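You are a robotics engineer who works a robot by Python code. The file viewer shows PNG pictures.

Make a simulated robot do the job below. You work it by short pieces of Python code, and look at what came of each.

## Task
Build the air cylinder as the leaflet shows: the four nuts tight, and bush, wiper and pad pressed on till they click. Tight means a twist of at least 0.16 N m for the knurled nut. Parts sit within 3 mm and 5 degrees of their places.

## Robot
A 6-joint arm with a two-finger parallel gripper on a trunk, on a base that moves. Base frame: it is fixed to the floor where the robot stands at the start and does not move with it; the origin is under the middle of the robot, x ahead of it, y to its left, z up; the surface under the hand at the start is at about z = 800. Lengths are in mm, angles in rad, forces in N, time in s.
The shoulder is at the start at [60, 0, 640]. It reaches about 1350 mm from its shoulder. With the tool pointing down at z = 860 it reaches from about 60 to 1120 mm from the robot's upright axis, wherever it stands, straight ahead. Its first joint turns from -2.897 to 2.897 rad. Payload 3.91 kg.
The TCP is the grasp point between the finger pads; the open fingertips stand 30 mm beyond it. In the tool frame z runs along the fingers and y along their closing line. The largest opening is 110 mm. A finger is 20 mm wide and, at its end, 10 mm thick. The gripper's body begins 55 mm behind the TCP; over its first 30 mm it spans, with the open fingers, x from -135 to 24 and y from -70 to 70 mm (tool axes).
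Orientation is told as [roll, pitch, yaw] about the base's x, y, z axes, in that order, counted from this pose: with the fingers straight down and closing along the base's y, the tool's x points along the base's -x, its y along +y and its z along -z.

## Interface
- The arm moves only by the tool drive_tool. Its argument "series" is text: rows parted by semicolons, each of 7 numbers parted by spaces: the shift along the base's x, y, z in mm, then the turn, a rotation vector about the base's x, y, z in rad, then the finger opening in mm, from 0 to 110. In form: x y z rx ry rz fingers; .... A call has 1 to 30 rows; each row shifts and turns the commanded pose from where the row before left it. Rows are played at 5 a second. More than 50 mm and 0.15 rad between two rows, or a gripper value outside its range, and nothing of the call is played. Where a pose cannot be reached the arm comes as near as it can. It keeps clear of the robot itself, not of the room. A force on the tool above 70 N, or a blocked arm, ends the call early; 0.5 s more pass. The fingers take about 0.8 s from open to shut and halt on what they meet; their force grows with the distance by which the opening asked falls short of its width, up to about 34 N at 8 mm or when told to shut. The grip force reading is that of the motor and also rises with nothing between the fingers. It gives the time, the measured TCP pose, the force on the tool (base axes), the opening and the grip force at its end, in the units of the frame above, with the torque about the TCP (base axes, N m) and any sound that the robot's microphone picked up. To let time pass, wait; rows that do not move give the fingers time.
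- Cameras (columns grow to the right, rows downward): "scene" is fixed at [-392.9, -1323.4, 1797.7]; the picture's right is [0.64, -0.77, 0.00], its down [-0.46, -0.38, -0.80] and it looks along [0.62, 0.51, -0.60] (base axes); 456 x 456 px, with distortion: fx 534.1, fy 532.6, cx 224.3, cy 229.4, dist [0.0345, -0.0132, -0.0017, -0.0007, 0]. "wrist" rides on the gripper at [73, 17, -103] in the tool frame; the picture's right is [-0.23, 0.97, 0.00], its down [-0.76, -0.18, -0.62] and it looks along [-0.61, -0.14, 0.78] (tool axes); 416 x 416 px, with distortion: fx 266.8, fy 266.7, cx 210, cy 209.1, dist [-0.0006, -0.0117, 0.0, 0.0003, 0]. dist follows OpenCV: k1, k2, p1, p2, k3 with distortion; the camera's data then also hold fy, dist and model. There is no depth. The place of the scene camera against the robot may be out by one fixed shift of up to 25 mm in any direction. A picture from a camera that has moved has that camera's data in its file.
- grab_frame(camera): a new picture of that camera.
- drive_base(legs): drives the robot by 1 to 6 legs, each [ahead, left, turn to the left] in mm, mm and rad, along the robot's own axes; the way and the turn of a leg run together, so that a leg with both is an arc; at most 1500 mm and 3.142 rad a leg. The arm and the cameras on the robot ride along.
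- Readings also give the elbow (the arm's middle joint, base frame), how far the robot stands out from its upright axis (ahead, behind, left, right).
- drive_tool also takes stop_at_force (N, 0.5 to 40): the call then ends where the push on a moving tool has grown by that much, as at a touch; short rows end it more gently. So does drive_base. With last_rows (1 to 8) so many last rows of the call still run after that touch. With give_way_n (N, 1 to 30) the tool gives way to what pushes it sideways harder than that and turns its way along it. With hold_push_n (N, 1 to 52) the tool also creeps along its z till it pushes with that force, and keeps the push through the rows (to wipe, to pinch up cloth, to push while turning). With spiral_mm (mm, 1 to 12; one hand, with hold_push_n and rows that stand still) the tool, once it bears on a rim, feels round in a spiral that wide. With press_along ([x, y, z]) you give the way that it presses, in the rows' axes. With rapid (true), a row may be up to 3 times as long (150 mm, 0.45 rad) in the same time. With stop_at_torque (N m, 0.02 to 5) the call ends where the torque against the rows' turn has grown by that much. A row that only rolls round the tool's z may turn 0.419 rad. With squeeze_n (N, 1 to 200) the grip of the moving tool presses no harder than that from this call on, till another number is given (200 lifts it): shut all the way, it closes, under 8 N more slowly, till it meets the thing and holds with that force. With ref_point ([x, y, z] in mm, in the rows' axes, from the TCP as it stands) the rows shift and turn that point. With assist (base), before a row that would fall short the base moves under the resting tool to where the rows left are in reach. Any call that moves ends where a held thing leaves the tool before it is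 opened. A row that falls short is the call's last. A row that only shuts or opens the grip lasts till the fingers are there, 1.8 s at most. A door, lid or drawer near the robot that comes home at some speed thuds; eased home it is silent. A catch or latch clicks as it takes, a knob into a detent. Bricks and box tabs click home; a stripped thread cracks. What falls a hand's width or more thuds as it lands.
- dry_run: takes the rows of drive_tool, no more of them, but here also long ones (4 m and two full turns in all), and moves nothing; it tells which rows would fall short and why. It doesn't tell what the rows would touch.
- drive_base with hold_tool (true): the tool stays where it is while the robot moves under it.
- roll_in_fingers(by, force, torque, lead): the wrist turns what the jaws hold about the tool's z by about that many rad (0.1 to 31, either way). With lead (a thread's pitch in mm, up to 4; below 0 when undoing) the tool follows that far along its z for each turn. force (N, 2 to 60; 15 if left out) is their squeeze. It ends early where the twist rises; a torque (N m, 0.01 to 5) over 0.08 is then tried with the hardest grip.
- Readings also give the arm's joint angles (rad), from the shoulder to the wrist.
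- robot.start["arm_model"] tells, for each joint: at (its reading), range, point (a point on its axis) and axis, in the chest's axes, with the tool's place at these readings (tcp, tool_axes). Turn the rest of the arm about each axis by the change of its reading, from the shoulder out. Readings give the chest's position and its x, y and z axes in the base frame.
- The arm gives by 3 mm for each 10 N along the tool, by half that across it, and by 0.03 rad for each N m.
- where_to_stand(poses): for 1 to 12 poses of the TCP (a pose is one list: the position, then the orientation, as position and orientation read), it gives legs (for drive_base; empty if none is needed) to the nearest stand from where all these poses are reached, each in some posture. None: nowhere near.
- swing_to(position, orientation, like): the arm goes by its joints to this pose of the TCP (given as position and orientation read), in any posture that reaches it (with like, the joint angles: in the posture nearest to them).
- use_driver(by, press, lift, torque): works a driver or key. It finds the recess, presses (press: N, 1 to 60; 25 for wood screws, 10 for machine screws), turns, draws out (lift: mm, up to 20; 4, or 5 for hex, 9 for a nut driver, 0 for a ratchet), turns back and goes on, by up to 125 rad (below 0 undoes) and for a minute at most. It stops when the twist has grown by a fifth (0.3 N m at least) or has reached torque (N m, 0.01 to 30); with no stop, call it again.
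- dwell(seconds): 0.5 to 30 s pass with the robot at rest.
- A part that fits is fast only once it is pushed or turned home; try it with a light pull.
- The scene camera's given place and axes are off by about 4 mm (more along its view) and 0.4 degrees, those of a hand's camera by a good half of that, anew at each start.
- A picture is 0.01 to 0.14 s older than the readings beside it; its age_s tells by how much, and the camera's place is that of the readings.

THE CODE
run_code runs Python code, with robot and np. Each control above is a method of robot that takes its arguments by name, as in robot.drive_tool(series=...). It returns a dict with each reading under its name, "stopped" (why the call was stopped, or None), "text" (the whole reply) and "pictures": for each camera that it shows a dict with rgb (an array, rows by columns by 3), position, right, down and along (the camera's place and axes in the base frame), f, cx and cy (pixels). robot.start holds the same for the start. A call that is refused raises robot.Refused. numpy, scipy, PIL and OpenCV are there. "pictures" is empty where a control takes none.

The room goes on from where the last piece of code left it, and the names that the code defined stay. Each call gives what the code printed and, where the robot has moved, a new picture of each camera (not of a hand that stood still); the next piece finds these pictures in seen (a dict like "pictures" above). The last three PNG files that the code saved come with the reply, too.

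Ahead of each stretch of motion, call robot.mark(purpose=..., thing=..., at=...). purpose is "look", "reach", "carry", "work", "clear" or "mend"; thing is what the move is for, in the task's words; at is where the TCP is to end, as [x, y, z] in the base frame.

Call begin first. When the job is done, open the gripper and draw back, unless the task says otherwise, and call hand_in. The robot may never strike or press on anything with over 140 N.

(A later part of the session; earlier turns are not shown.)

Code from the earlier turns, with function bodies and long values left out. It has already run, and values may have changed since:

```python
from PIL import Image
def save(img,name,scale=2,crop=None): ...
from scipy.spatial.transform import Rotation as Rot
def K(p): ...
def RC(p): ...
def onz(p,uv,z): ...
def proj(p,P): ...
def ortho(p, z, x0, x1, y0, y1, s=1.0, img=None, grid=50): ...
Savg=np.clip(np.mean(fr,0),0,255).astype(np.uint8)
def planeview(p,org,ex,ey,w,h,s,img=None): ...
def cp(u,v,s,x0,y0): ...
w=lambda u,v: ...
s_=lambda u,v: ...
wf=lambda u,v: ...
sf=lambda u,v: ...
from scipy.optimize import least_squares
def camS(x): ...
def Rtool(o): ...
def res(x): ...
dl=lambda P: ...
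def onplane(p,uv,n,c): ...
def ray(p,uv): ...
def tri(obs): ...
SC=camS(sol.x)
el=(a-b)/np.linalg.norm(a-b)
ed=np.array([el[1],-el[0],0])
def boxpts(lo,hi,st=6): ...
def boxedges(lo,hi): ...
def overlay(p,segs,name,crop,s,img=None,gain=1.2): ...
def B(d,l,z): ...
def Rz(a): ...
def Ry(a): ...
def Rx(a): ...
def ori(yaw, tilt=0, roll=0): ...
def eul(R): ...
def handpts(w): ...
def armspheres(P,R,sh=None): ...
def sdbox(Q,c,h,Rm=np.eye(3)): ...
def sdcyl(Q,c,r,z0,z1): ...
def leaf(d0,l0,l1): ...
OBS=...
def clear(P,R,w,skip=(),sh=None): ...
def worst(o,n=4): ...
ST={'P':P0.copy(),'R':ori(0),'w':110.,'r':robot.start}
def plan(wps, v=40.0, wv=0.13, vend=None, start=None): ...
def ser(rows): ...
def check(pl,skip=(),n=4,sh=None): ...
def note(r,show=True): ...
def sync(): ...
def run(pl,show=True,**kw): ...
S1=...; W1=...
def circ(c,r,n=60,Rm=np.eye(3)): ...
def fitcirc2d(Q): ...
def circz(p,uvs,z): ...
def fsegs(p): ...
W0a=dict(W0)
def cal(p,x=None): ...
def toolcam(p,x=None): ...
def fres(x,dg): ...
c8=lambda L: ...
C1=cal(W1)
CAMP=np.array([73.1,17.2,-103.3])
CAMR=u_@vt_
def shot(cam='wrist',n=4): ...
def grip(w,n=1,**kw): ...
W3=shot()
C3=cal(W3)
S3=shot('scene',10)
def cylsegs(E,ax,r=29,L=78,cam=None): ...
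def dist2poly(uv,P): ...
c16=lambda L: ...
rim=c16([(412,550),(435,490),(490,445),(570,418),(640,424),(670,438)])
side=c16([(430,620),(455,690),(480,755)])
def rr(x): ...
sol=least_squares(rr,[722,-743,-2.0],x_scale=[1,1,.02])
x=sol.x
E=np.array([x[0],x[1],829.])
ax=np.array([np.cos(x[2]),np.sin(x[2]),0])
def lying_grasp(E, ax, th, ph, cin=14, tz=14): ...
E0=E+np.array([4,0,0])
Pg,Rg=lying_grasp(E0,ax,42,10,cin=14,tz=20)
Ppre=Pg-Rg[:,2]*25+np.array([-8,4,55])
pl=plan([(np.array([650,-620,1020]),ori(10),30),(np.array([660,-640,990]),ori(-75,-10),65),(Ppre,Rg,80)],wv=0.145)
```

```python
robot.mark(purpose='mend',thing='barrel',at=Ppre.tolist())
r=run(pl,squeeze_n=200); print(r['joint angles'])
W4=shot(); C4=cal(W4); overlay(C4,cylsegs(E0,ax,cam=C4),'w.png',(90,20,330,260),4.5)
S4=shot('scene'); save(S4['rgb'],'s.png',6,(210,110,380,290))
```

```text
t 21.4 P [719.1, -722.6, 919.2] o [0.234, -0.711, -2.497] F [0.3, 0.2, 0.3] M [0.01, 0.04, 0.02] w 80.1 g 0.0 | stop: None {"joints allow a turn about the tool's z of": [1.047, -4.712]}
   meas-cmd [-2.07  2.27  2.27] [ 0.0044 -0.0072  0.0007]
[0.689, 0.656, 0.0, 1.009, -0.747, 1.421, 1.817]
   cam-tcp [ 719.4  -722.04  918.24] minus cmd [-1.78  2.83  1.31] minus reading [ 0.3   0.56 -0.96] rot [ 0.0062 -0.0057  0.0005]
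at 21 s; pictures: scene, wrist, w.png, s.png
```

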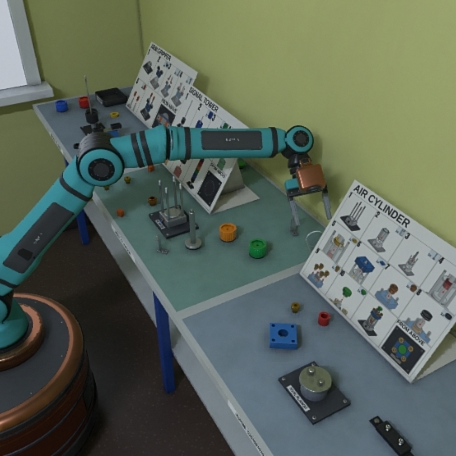

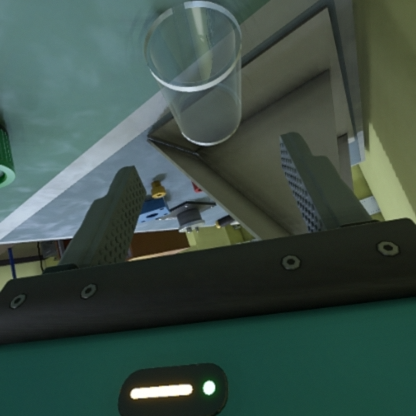

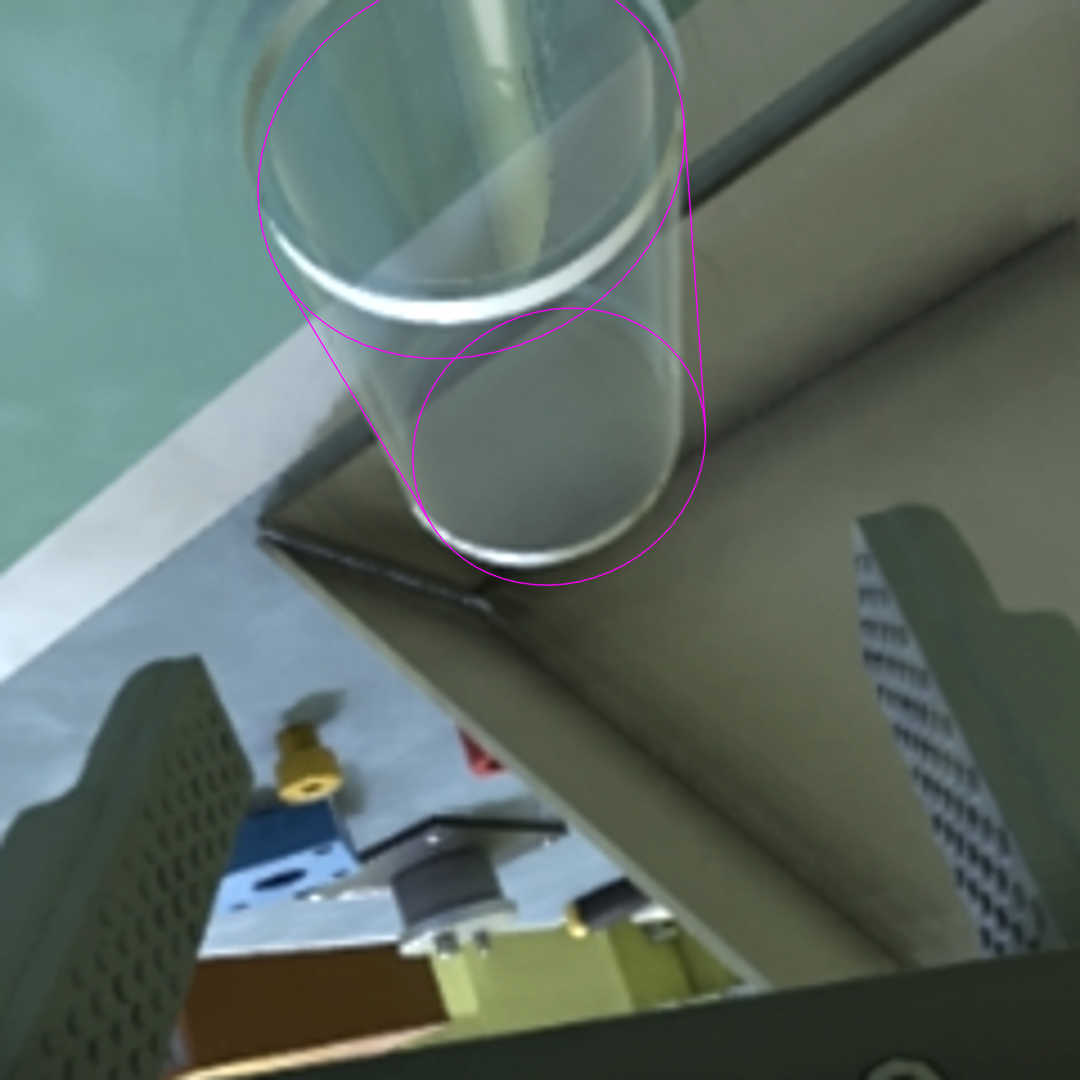

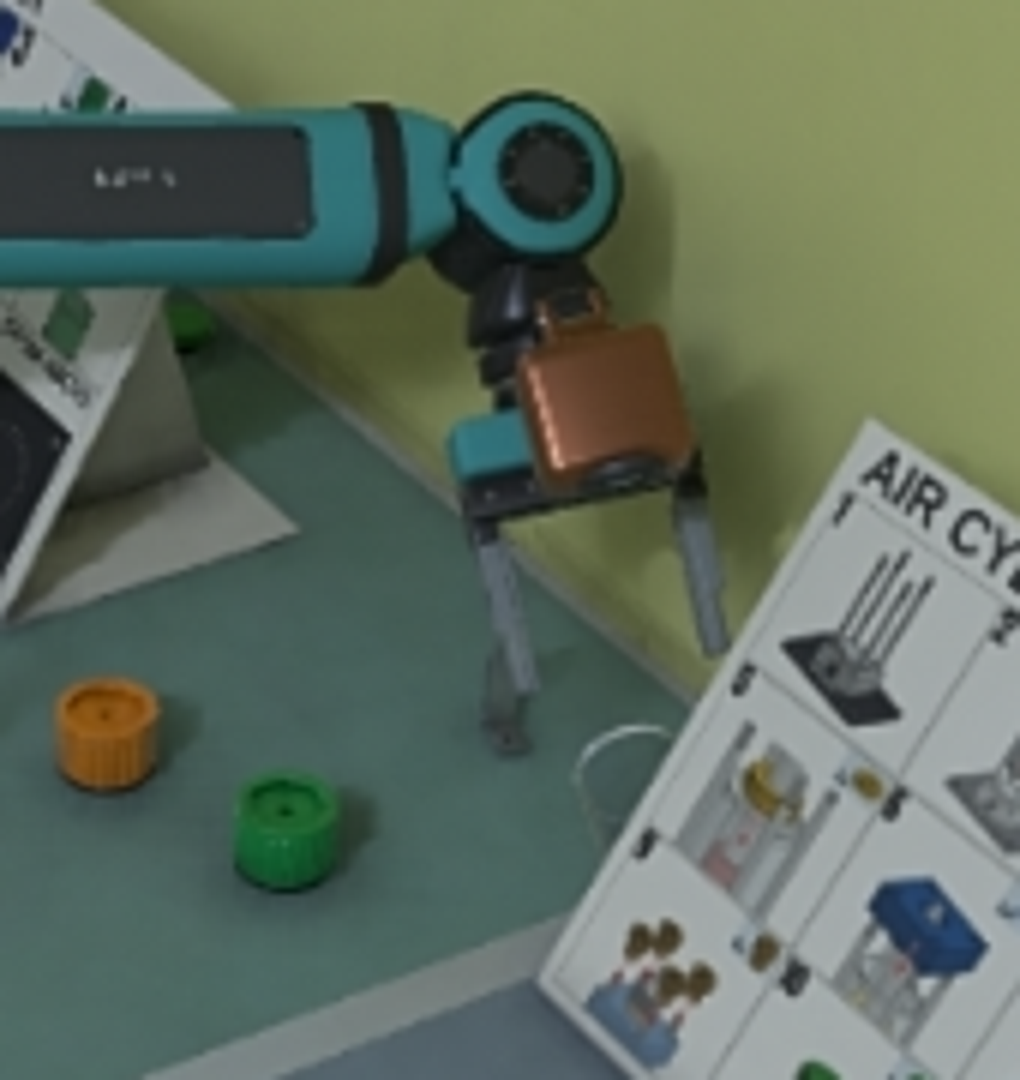

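```python
def fitcyl(C,near,far,sides,E,ax,r=29,L=78,prior=None,verbose=True):
    ax=np.array(ax,float); u=np.cross(ax,[0.3,0.1,1]);u/=np.linalg.norm(u); v=np.cross(ax,u)
    def un(x): a=ax+x[3]*u+x[4]*v; return E+x[:3],a/np.linalg.norm(a)
    def rr(x):
        e,a=un(x); P=[proj(C,q) for q in cylsegs(e,a,r,L,cam=C)]
        o=[dist2poly(uv,P[0])/.4 for uv in near]+[dist2poly(uv,P[1])/.4 for uv in far]+[min(dist2poly(uv,P[2]),dist2poly(uv,P[3]))/.4 for uv in sides]
        return np.r_[o,prior(e,a) if prior else []]
    s=least_squares(rr,np.zeros(5),x_scale=[1,1,1,.02,.02]); e,a=un(s.x)
    if verbose: print(e.round(2),a.round(4),'rms px',(np.sqrt(np.mean(s.fun**2))*.4).round(2))
    return e,a
cc=lambda L,s,x0,y0:[cp(u,v,s,x0,y0) for u,v in L]
near=cc([(242,130),(252,195),(290,262),(360,310),(440,324),(520,311),(600,268),(660,195),(684,110),(675,30),(270,35)],4.5,90,20)
far=cc([(412,505),(450,545),(520,568),(590,552),(650,510),(680,455)],4.5,90,20); sides=cc([(684,200),(683,350)],4.5,90,20)
fitcyl(C4,near,far,sides,E0,ax)
E1,ax1=fitcyl(C4,near,far,sides,E0,ax,prior=lambda e,a:[(e[2]-829)/1.5,a[2]/0.01])
print(dl(E1),np.degrees(np.arctan2(ax1[1],ax1[0])))
overlay(C4,cylsegs(E1,ax1,cam=C4),'w.png',(120,0,270,160),7)
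ax1h=np.array([ax1[0],ax1[1],0]);ax1h/=np.linalg.norm(ax1h)
for th,ph,cin,tz in [(42,10,14,20),(42,8,16,18),(45,8,16,18),(42,6,18,16),(42,8,20,18),(45,8,20,18)]:
    P,R=lying_grasp(E1,ax1h,th,ph,cin,tz); print(th,ph,cin,tz,worst(clear(P,R,74),5))
```

```text
[ 726.83 -740.96  827.96] [-0.7293 -0.6838 -0.0241] rms px 0.45
[ 726.8  -740.98  827.92] [-0.7293 -0.6838 -0.0225] rms px 0.48
[ 950.09044689 -417.86936117  827.92113895] -136.84559745945575
42 10 14 20 [('table/fing', 5.9), ('br2/body', 7.3), ('wall/arm', 12.4), ('wall/cam', 14.9), ('leafAC/box', 20.9)]
42 8 16 18 [('table/fing', 5.9), ('wall/arm', 8.4), ('br2/body', 9.8), ('leafAC/box', 14.3), ('wall/cam', 14.8)]
45 8 16 18 [('wall/arm', 3.8), ('br2/body', 5.9), ('table/fing', 6.0), ('wall/cam', 13.1), ('leafAC/box', 20.2)]
42 6 18 16 [('wall/arm', 4.5), ('table/fing', 6.0), ('leafAC/box', 7.7), ('br2/body', 12.5), ('wall/cam', 14.9)]
42 8 20 18 [('table/fing', 5.9), ('wall/arm', 10.1), ('leafAC/box', 12.4), ('br2/body', 12.8), ('wall/cam', 16.5)]
45 8 20 18 [('wall/arm', 5.5), ('table/fing', 6.0), ('br2/body', 8.0), ('wall/cam', 14.8), ('leafAC/box', 17.4)]
at 21 s; pictures: w.png
```

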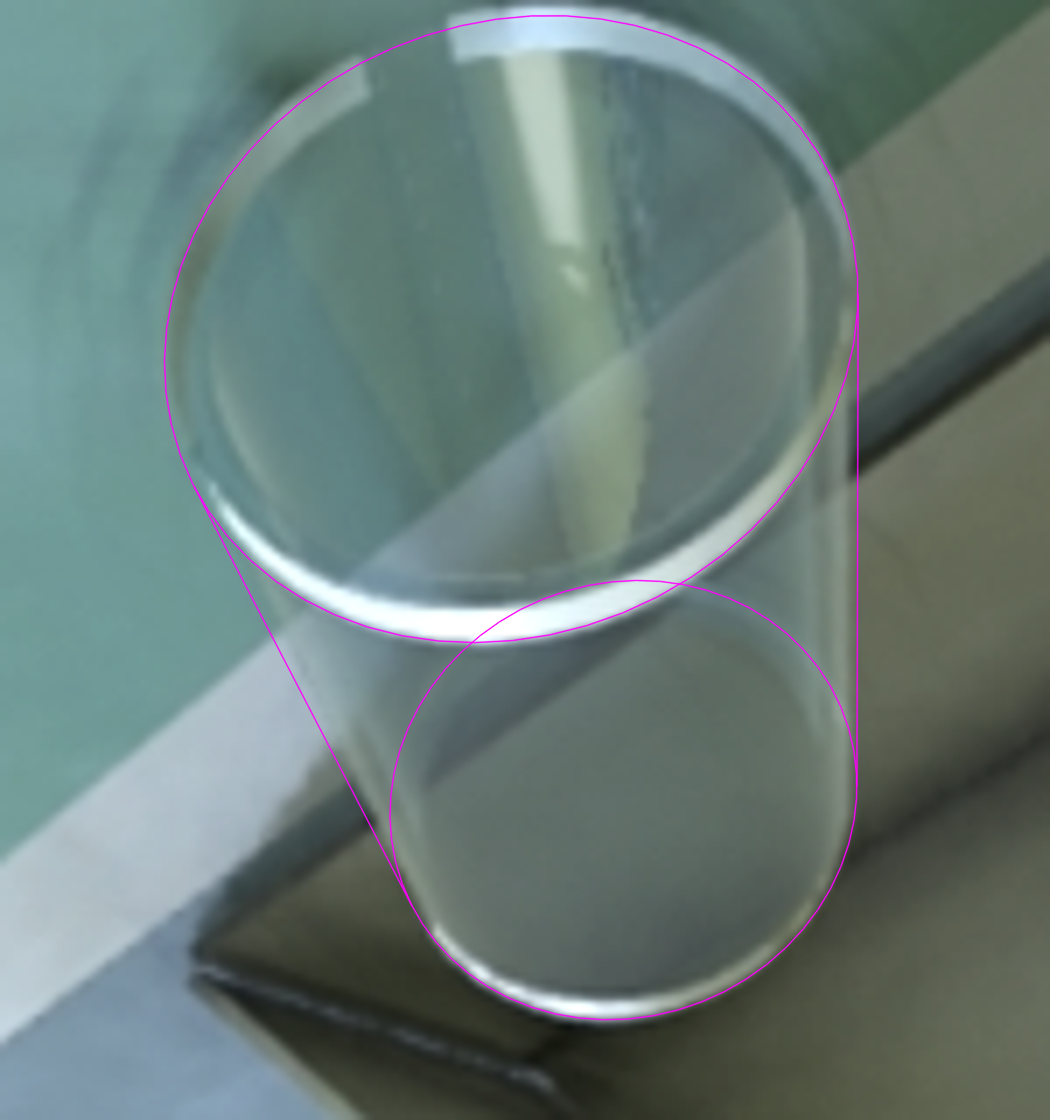

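```python
def tocmd(P,R,p):
    # target in measured terms -> command, by the offset seen in picture p
    return np.array(P)-(p['tcp']-ST['P']), (None if R is None else (ST['R']@p['Rt'].T)@R)
Pg,Rg=lying_grasp(E1+[0,0,0.8],ax1h,42,8,18,17)
Pc,Rc=tocmd(Pg,Rg,W4)
pl=plan([(Pc+[-2,2,35],Rc,76),(Pc,Rc,72)],v=[20,12])
check(pl,n=5)
robot.mark(purpose='mend',thing='barrel',at=Pg.tolist())
r=run(pl,stop_at_force=6)
W5=shot(); C5=cal(W5); overlay(C5,cylsegs(E1,ax1,cam=C5),'w.png',(90,50,330,280),4.5)
S5=shot('scene'); save(S5['rgb'],'s.png',6,(210,110,380,290))
```

```text
7 rows; clear [('table/fing', 4.9), ('wall/arm', 6.3), ('leafAC/box', 10.3), ('br2/body', 10.6), ('wall/cam', 13.0)]
t 25.2 P [721.4, -745.2, 841.9] o [0.186, -0.724, -2.516] F [0.0, 0.5, -1.1] M [-0.02, -0.02, 0.02] w 73.2 g 0.0 | stop: None {"joints allow a turn about the tool's z of": [1.047, -4.887]}
   meas-cmd [-1.14  1.86  1.98] [ 0.0069 -0.0056 -0.0031]
   cam-tcp [ 720.25 -745.98  841.09] minus cmd [-2.28  1.07  1.17] minus reading [-1.15 -0.78 -0.81] rot [ 0.0095 -0.0056 -0.0021]
at 25 s; pictures: scene, wrist, w.png, s.png
```

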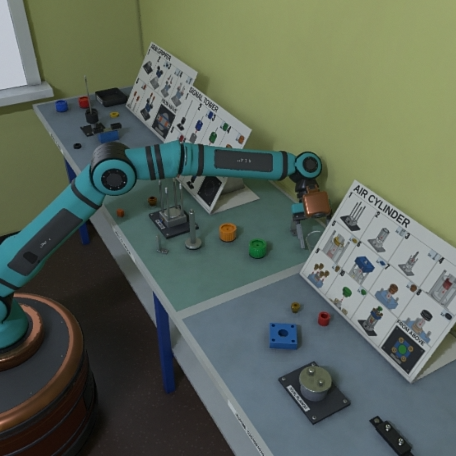

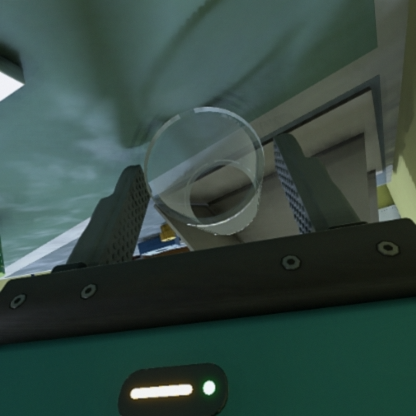

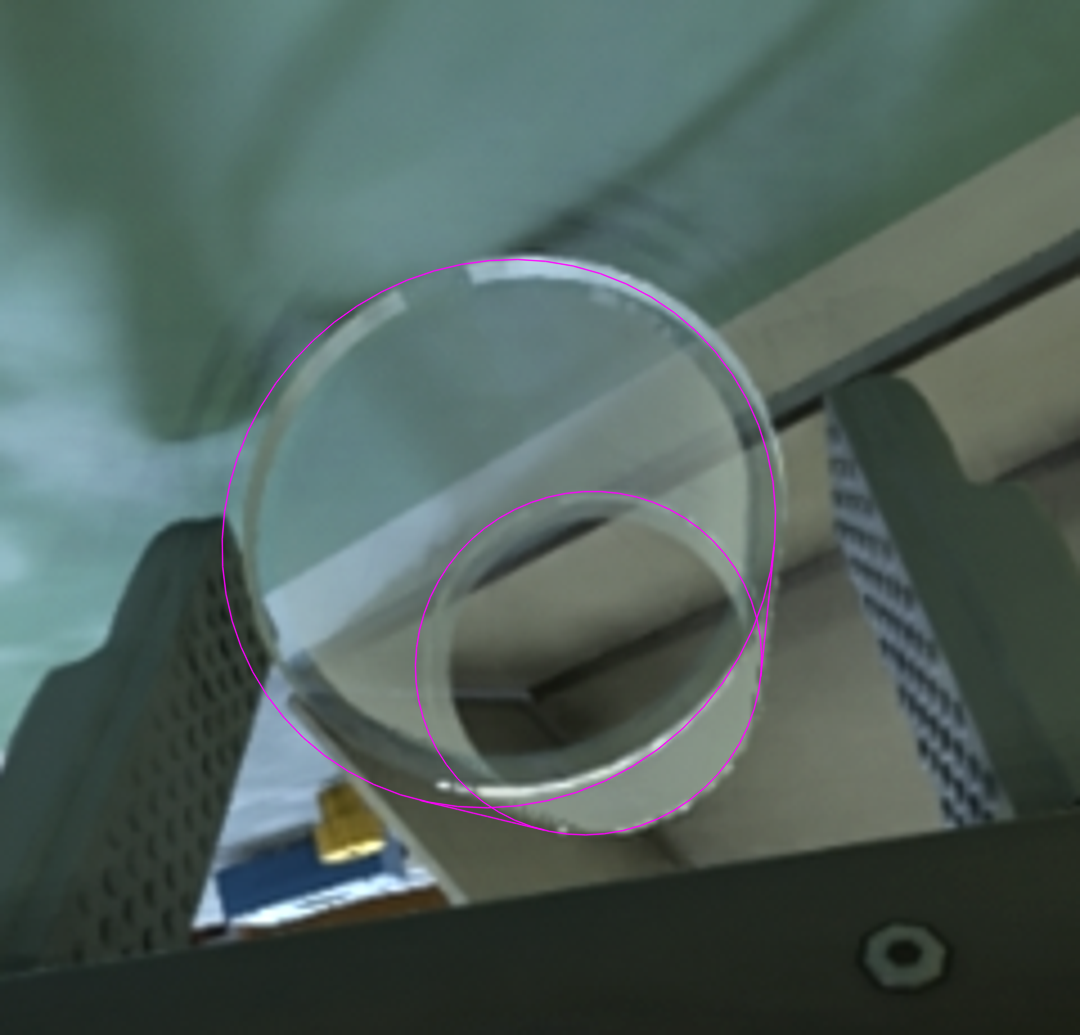

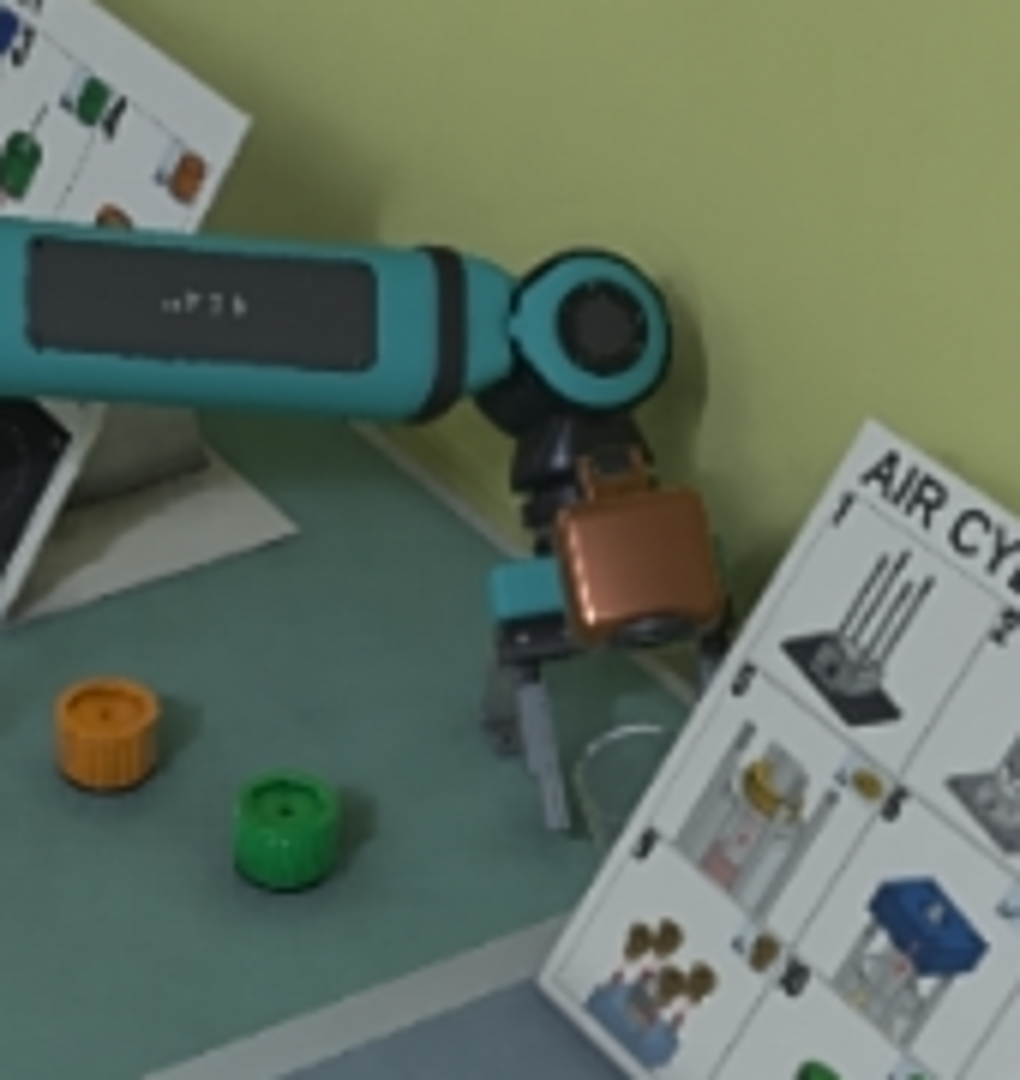

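```python
robot.mark(purpose='mend',thing='barrel',at=ST['P'].tolist())
r=grip(0)
W6=shot()
G=ST['P'].copy();Rg=ST['R'].copy()
pl=plan([(G+[0,0,14]+2*el,Rg),(G+[0,0,50]-35*ed+25*el,Rg)],v=[10,20])
pl2=dict(pl);pl2['W']=pl['W']*0+58;check(pl2)
robot.mark(purpose='mend',thing='barrel',at=pl['Q'][-1].tolist())
r=run(pl)
W7=shot()
a=overlay(W6,[],None,(130,90,290,250),4.5);b=overlay(W7,[],None,(130,90,290,250),4.5);Image.fromarray(np.hstack([a,b])).save('w.png')
```

```text
t 26.1 P [721.7, -746.0, 841.4] o [0.18, -0.725, -2.514] F [0.5, -0.7, -0.3] M [0.03, 0.01, -0.02] w 55.3 g 33.9 | stop: None {'mean force': [0.23, -0.15, 0.1], "joints allow a turn about the tool's z of": [1.047, -4.887]}
   meas-cmd [-0.84  1.06  1.48] [ 0.01   -0.0022 -0.0051]
   cam-tcp [ 720.89 -745.35  840.31] minus cmd [-1.65  1.71  0.38] minus reading [-0.81  0.65 -1.09] rot [ 0.0092 -0.0037 -0.0035]
6 rows; clear [('wall/arm', 5.9), ('table/fing', 9.8), ('leafAC/box', 11.5), ('wall/cam', 12.7)]
t 27.9 P [698.0, -709.0, 891.2] o [0.18, -0.725, -2.514] F [-0.2, -0.1, -0.2] M [-0.01, -0.01, 0.0] w 55.3 g 33.7 | stop: None {"joints allow a turn about the tool's z of": [1.047, -4.887]}
   meas-cmd [-1.33  1.84  1.28] [ 0.01   -0.0022 -0.0051]
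   cam-tcp [ 697.97 -710.3   890.74] minus cmd [-1.36  0.55  0.82] minus reading [-0.03 -1.3  -0.46] rot [ 0.0112 -0.0038 -0.0025]
at 28 s; pictures: scene, wrist, w.png
```

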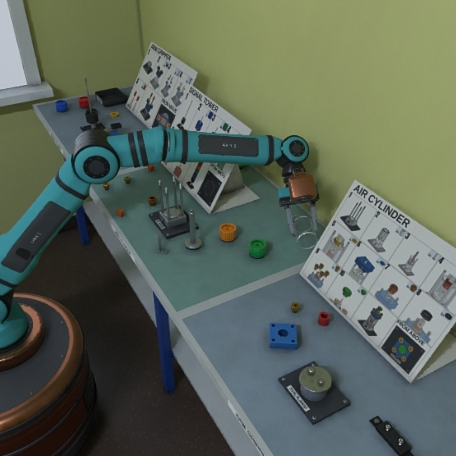

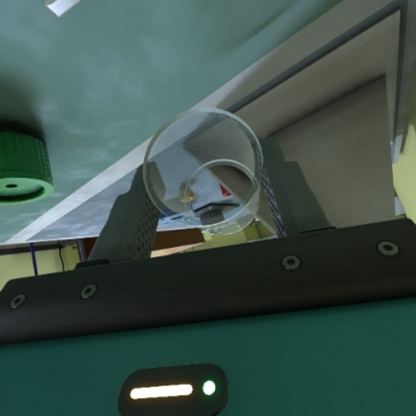

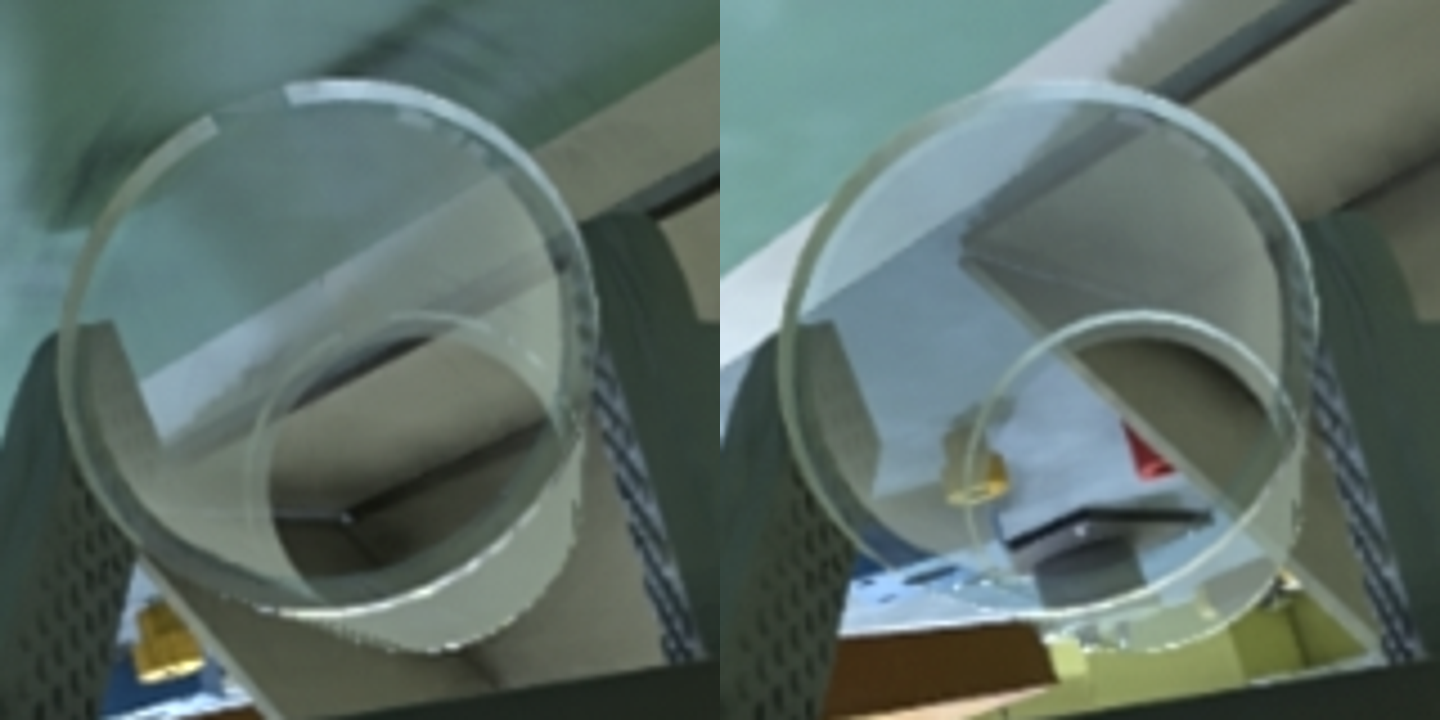

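```python
def edgefit(C,img,segs_fn,x0,win=2.0,pol=None,it=3,prior=None,scale=None):
    # refine a model on image edges: segs_fn(x)-> list of 3D polylines
    from scipy.ndimage import map_coordinates,gaussian_filter
    g=np.stack([gaussian_filter(img[...,c].astype(float),0.6) for c in range(3)])
    x=np.array(x0,float)
    for k in range(it):
        S=[proj(C,s) for s in segs_fn(x)]; obs=[]
        ts=np.arange(-win,win+.01,.1)
        for j,P in enumerate(S):
            T=np.gradient(P,axis=0); N=np.c_[T[:,1],-T[:,0]]; N/=np.linalg.norm(N,axis=1)[:,None]
            for i in range(len(P)):
                q=P[i]+ts[:,None]*N[i]
                f=lambda q:np.stack([map_coordinates(g[c],[q[:,1],q[:,0]],order=3,mode='nearest',prefilter=False) for c in range(3)])
                d=np.linalg.norm(f(q+.5*N[i])-f(q-.5*N[i]),axis=0); m=d.argmax()
                if 0<m<len(ts)-1 and d[m]>5: obs.append((j,i,q[m],N[i],min(d[m],25)/25))
        def rr(x):
            S=[proj(C,s) for s in segs_fn(x)]
            return np.r_[[w_*((S[j][i]-q)@n)/.3 for j,i,q,n,w_ in obs],prior(x) if prior else []]
        s=least_squares(rr,x,loss='soft_l1',x_scale=scale if scale is not None else 1.0); x=s.x
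    return x,len(obs),float(np.median(np.abs(s.fun))*.3)
T7=toolcam(W7)
near=cc([(780-720,345),(800-720,255),(850-720,175),(935-720,105),(1060-720,79),(1170-720,100),(1260-720,170),(1310-720,260),(1318-720,340),(1290-720,450),(1220-720,548),(1130-720,603),(1040-720,619),(830-720,505),(795-720,430)],4.5,130,90)
far=cc([(1150-720,310),(1060-720,335),(990-720,405),(965-720,490),(1250-720,350),(1180-720,650),(1250-720,612),(1295-720,530)],4.5,130,90)
e0=W7['Rt'].T@(E1+[0,0,0]-W6['tcp']); a0=W6['Rt'].T@ax1h; print(e0,a0)
Eh,ah=fitcyl(T7,near,far,[],e0,a0)
Eh,ah=fitcyl(T7,near,far,[],e0,a0,prior=lambda e,a:[e[1]/.3,a[1]/.003])
print('angle to tool z',np.degrees(np.arctan2(-ah[0],ah[2])))
overlay(T7,cylsegs(Eh,ah,cam=T7),'w.png',(130,90,290,250),6)
def upright(yaw):
    t=np.degrees(np.arctan2(-ah[0],ah[2])); return ori(yaw,t)
Ru=upright(-201.7); print(Ru@ah)
A=np.array([548.,-334.,0])
def Pfor(bottom,R): return np.array(bottom)-R@(Eh+78*ah)
print(worst(clear(Pfor(A+[0,0,832],Ru),Ru,58,skip=('assy',)),5))
Pu=Pfor(A+[0,0,972],Ru)
pl=plan([(np.array([640,-610,985.]),ori(-150,-20)),(np.array([580,-440,1040.]),ori(-180,22)),(Pu,Ru)],v=35,wv=.11)
pl2=dict(pl);pl2['W']=pl['W']*0+58;check(pl2)
print(robot.dry_run(series=ser(pl['rows']))['text'])
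p2=plan([(Pu,Ru),(Pfor(A+[0,0,832],Ru),Ru)],v=49,wv=.148)
print(robot.dry_run(series=ser(p2['rows']))['text'])
```

```text
[13.70259098 -0.84044954  4.34513098] [-0.7431402   0.00399302  0.66912383]
[14.   -0.12  6.93] [-0.737   0.0054  0.6758] rms px 0.79
[14.   -0.08  6.94] [-0.7373  0.0035  0.6755] rms px 0.77
angle to tool z 47.50398524117961
[-0.00129885 -0.00326386 -0.99999383]
[('table/box', 37.7), ('br1/box', 61.0), ('br1/body', 68.5), ('table/fing', 76.7), ('br1/fing', 77.6)]
19 rows; clear [('wall/arm', 51.8), ('wall/cam', 57.6), ('assy/fing', 61.2), ('green/fing', 66.7)]
every row is in reach
every row is in reach
at 28 s; pictures: scene, wrist, w.png
```

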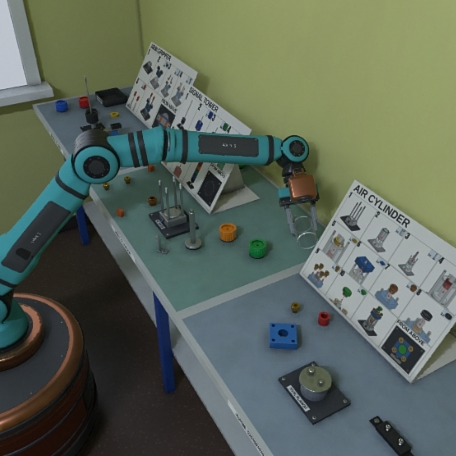

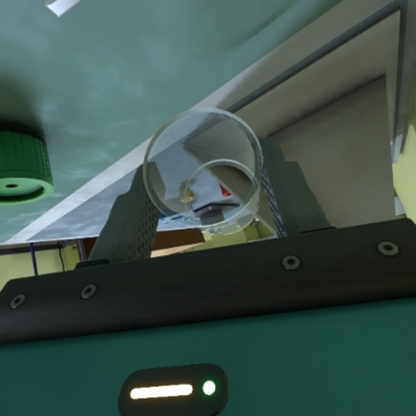

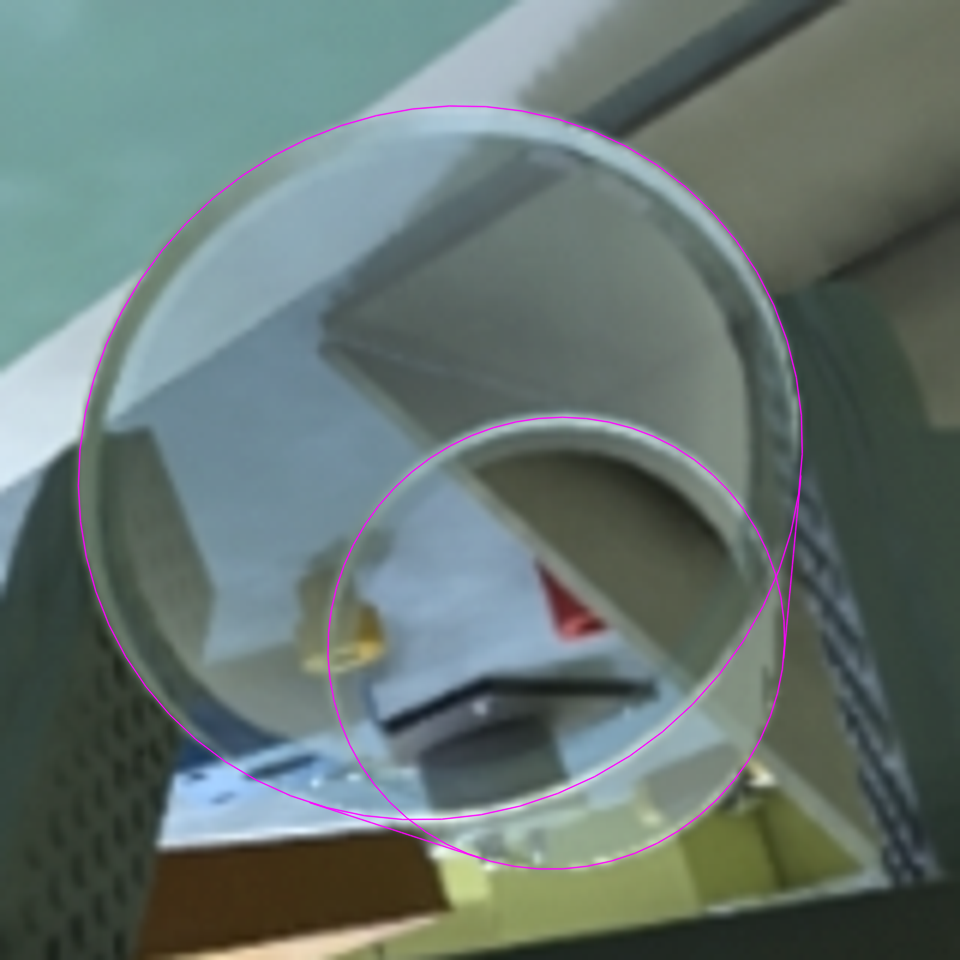

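```python
bp=np.vstack([circ(Eh+t*ah,29,24,np.stack([[0,1,0],np.cross(ah,[0,1,0]),ah],1)) for t in (0,39,78)])
o={}
for Q,R in zip(pl['Q'],pl['R']):
    for n,f in OBS.items(): o[n]=min(o.get(n,1e9),f(Q+bp@R.T).min())
print(worst(o))
if min(o.values())>10:
    robot.mark(purpose='carry',thing='barrel',at=Pu.tolist())
    r=run(pl); print(r['joint angles'])
    W8=shot(); overlay(toolcam(W8),cylsegs(Eh,ah,cam=toolcam(W8)),'w.png',(130,90,310,270),6)
    S8=shot('scene'); save(np.clip(S8['rgb']*1.3,0,255).astype(np.uint8),'s.png',6,(80,80,240,260))
```

```text
[('assy', 15.9), ('leafAC', 31.3), ('br2', 55.4), ('table', 57.2)]
t 32.6 P [532.8, -327.1, 1048.8] o [-0.001, 0.828, 2.76] F [0.1, -0.1, -0.6] M [-0.01, 0.03, -0.02] w 55.3 g 33.9 | stop: None {"joints allow a turn about the tool's z of": [0.349, -5.585]}
   meas-cmd [-1.73  1.33  4.43] [ 0.001   0.0008 -0.0021]
[0.684, -0.283, 0.0, 2.002, 0.377, 0.649, 2.628]
   cam-tcp [ 533.33 -328.07 1045.88] minus cmd [-1.21  0.36  1.51] minus reading [ 0.53 -0.97 -2.92] rot [ 0.0021 -0.0014 -0.0002]
at 33 s; pictures: scene, wrist, w.png, s.png
```

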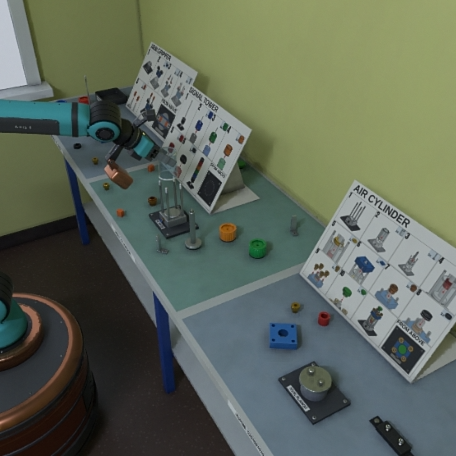

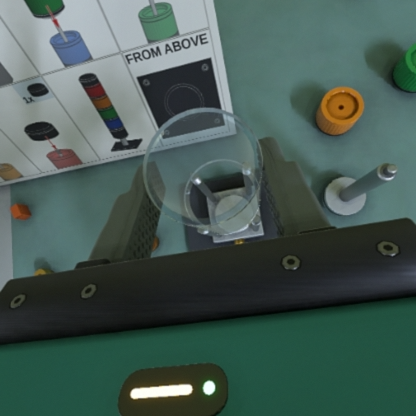

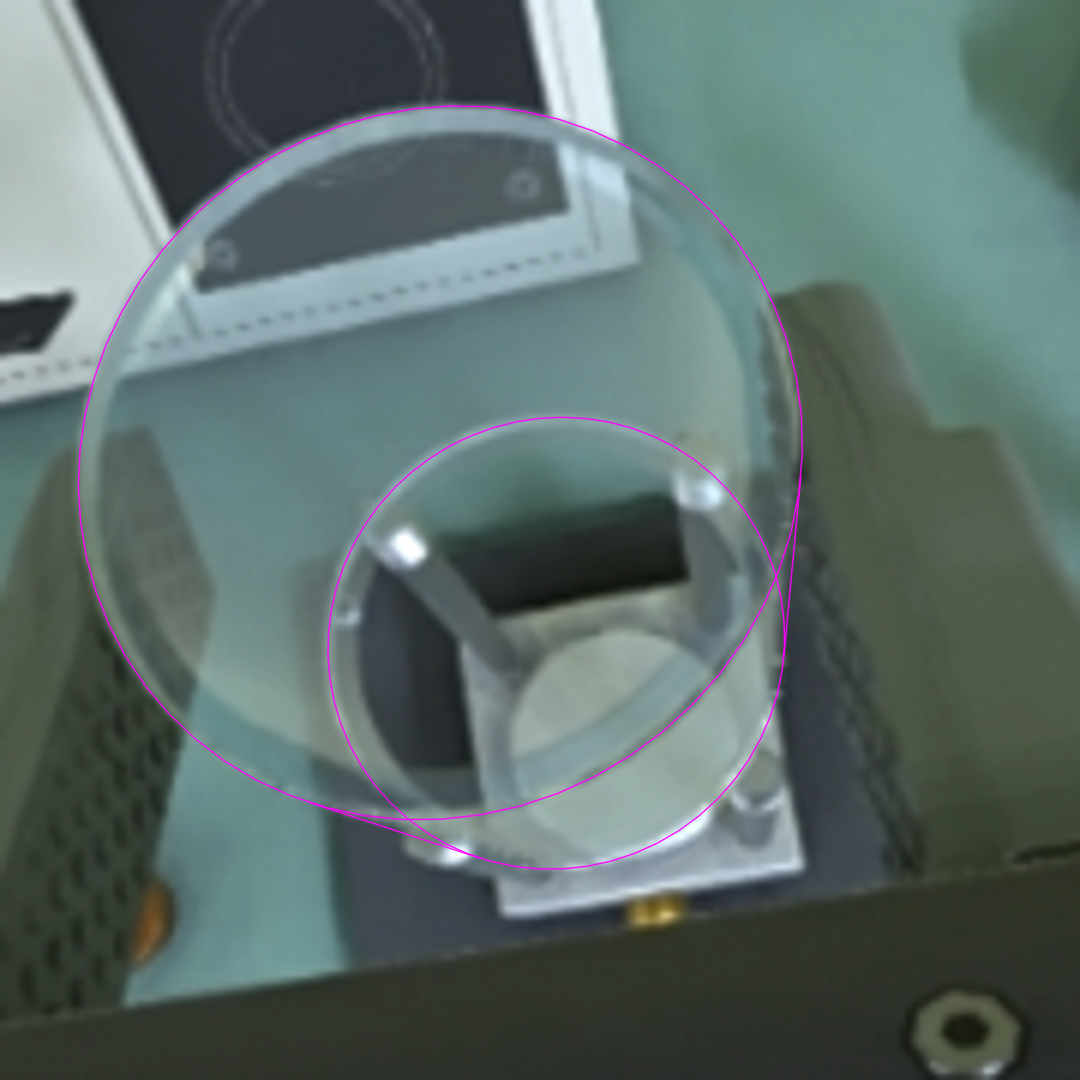

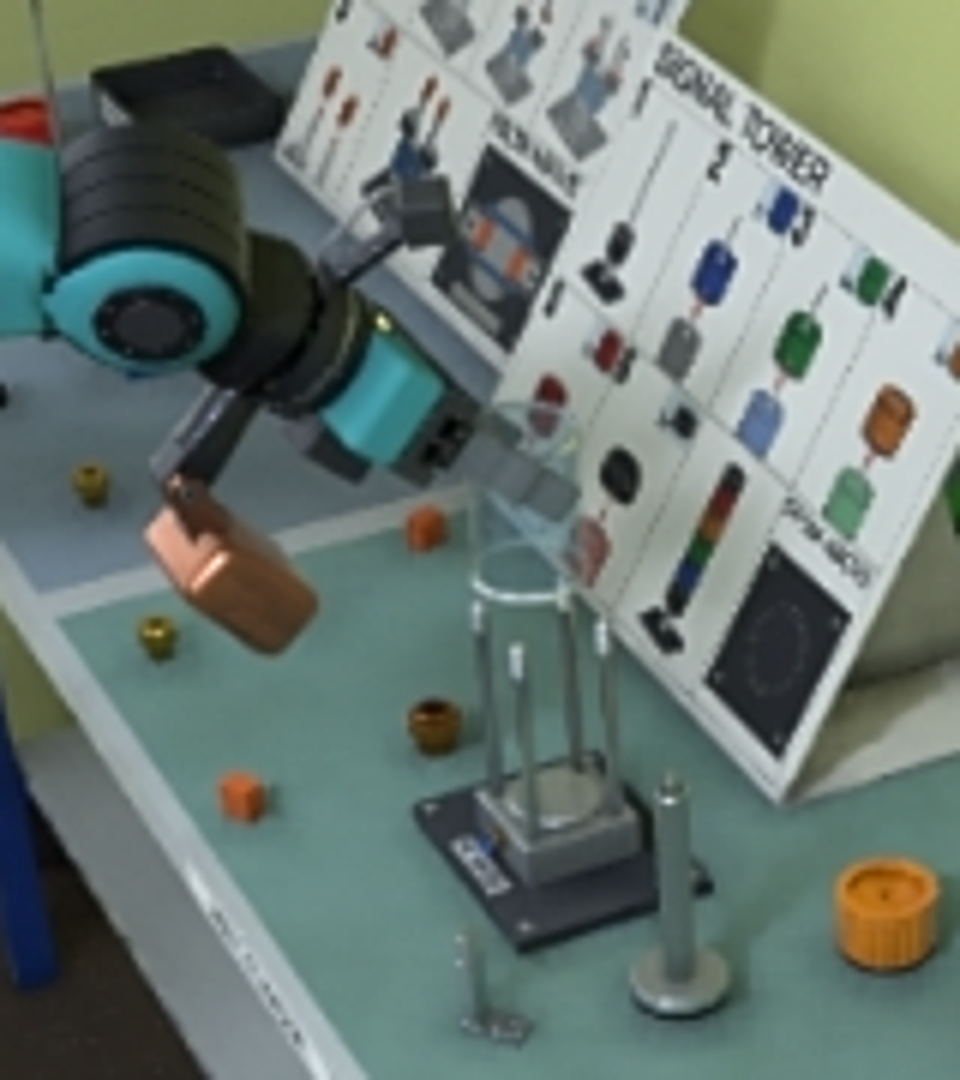

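```python
def basesegs(A,yaw,zr=949,zb=838.5,zt=832,sp=46.5,rb=24.6,hb=32.5):
    R=Rz(np.radians(yaw)); A=np.array([A[0],A[1],0.]); s=[circ(A+[0,0,zb],rb)]
    for i in(-1,1):
        for j in(-1,1):
            c=A+R@np.array([i*sp/2,j*sp/2,0]); s+=[circ(c+[0,0,zr],3,12),circ(c+[0,0,zt],3,12)]
    s.append([A+R@np.array([i*hb,j*hb,zt]) for i,j in[(-1,-1),(-1,1),(1,1),(1,-1),(-1,-1)]])
    return s
C8=cal(W8)
a=overlay(C8,basesegs(A,-21.7),None,(180,155,275,250),8);b=overlay(C8,[],None,(180,155,275,250),8); Image.fromarray(np.hstack([a,b])).save('w.png')
a=overlay(cal(W0a),basesegs(A,-21.7),'w2.png',(155,55,230,150),10)
segs=[]
for lo,hi in [((-24,-58,-100),(24,58,-55)),((-138,-45,-135),(-85,35,-52))]:
    segs+=[[W8['tcp']+W8['Rt']@a,W8['tcp']+W8['Rt']@b] for a,b in boxedges(lo,hi)]
overlay(S8,segs+basesegs(A,-21.7)+cylsegs(W8['tcp']+W8['Rt']@Eh,W8['Rt']@ah),'s.png',(80,100,210,245),7);
```

```text
at 33 s; pictures: w.png, w2.png, s.png
```

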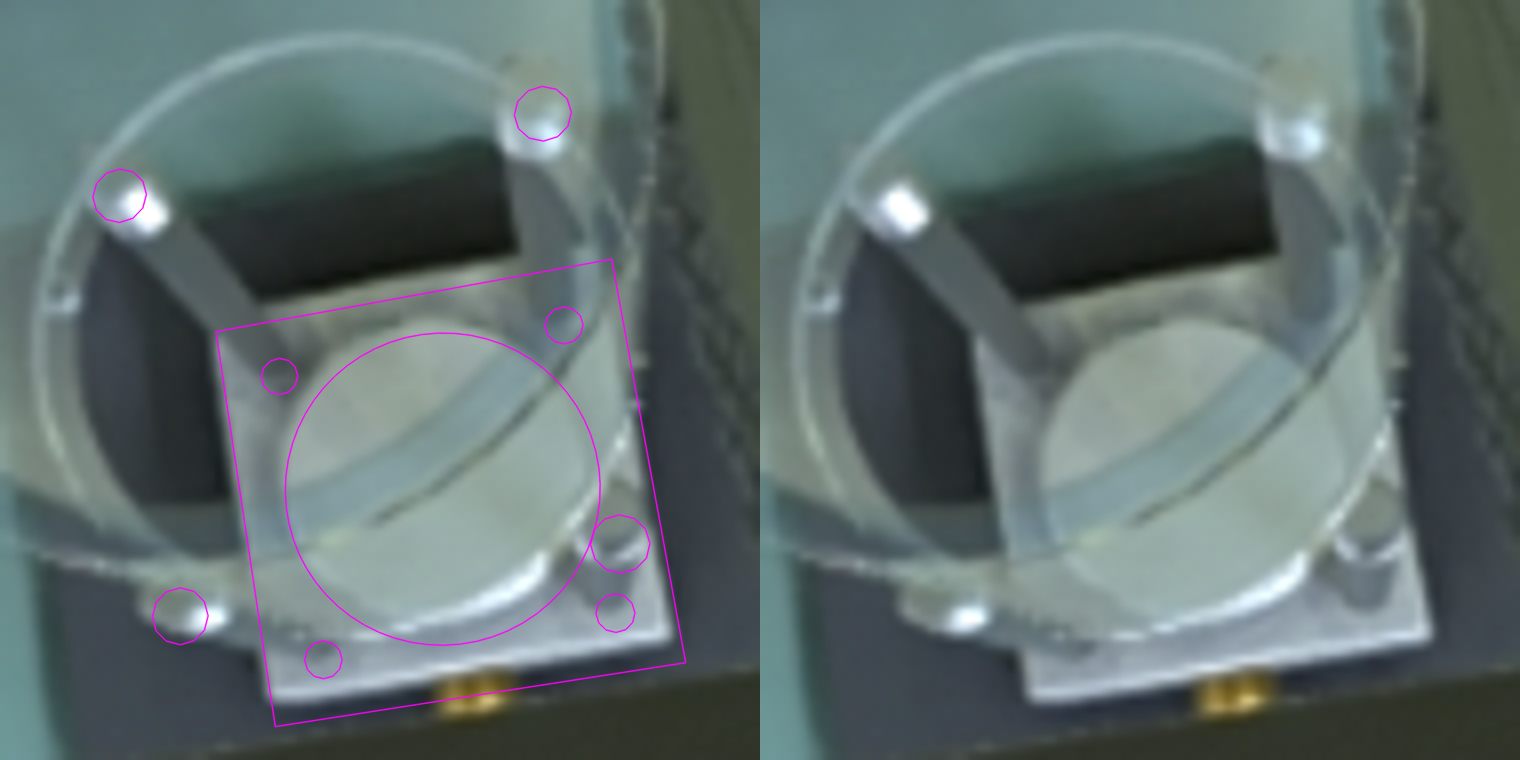

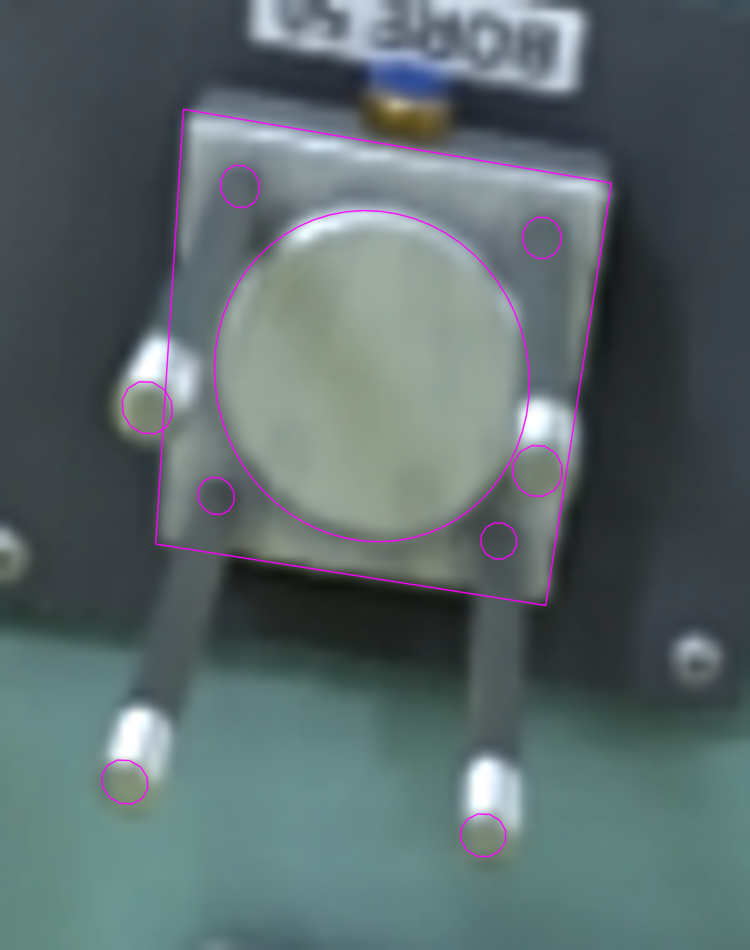

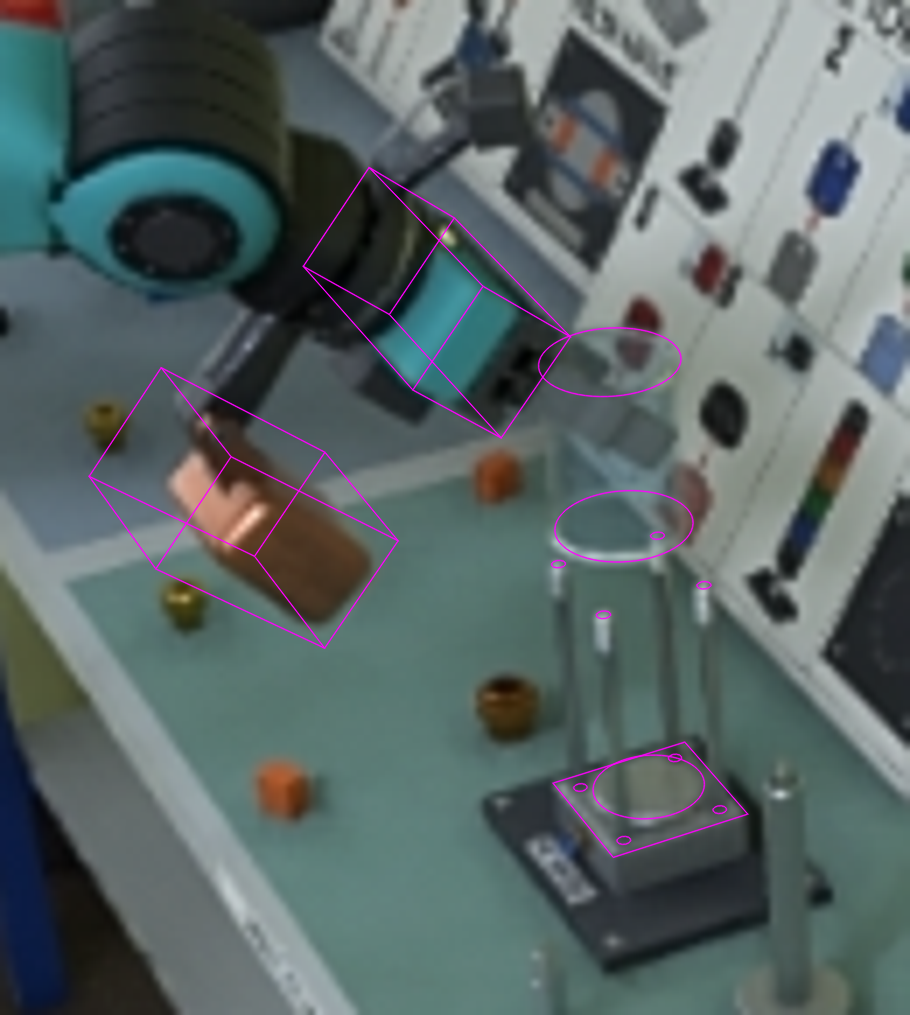

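```python
overlay(W3,[],'w.png',(245,120,416,250),7,gain=1.2)
overlay(W8,[],'w2.png',(300,70,416,230),7,gain=1.2)
def fpts(p,dg=1.0):
    h=p['w']/2+dg; T=lambda q:p['tcp']+p['Rt']@np.array(q,float); s=[]
    for sg in(1,-1): s+=[[T(a),T(b)] for a,b in boxedges((-10,min(sg*h,sg*(h+10)),8),(10,max(sg*h,sg*(h+10)),30))]
    return s
W1['Rt']=RC(W1).T@CAMR; W1['tcp']=W1['position']-W1['Rt']@CAMP
W0a['Rt']=RC(W0a).T@CAMR; W0a['tcp']=W0a['position']-W0a['Rt']@CAMP
S0a=dict(SC);S0a['rgb']=Savg
ims=[overlay(S0a,fpts(W0a),None,(120,95,180,140),10,gain=1.5),overlay(S4,fpts(W4),None,(282,190,342,235),10,gain=1.5),overlay(S8,fpts(W8),None,(135,130,195,175),10,gain=1.5),overlay(S1,fpts(W1),None,(280,190,340,235),10,gain=1.5)]
Image.fromarray(np.vstack([np.hstack(ims[:2]),np.hstack(ims[2:])])).save('s.png')
```

```text
at 33 s; pictures: w.png, w2.png, s.png
```

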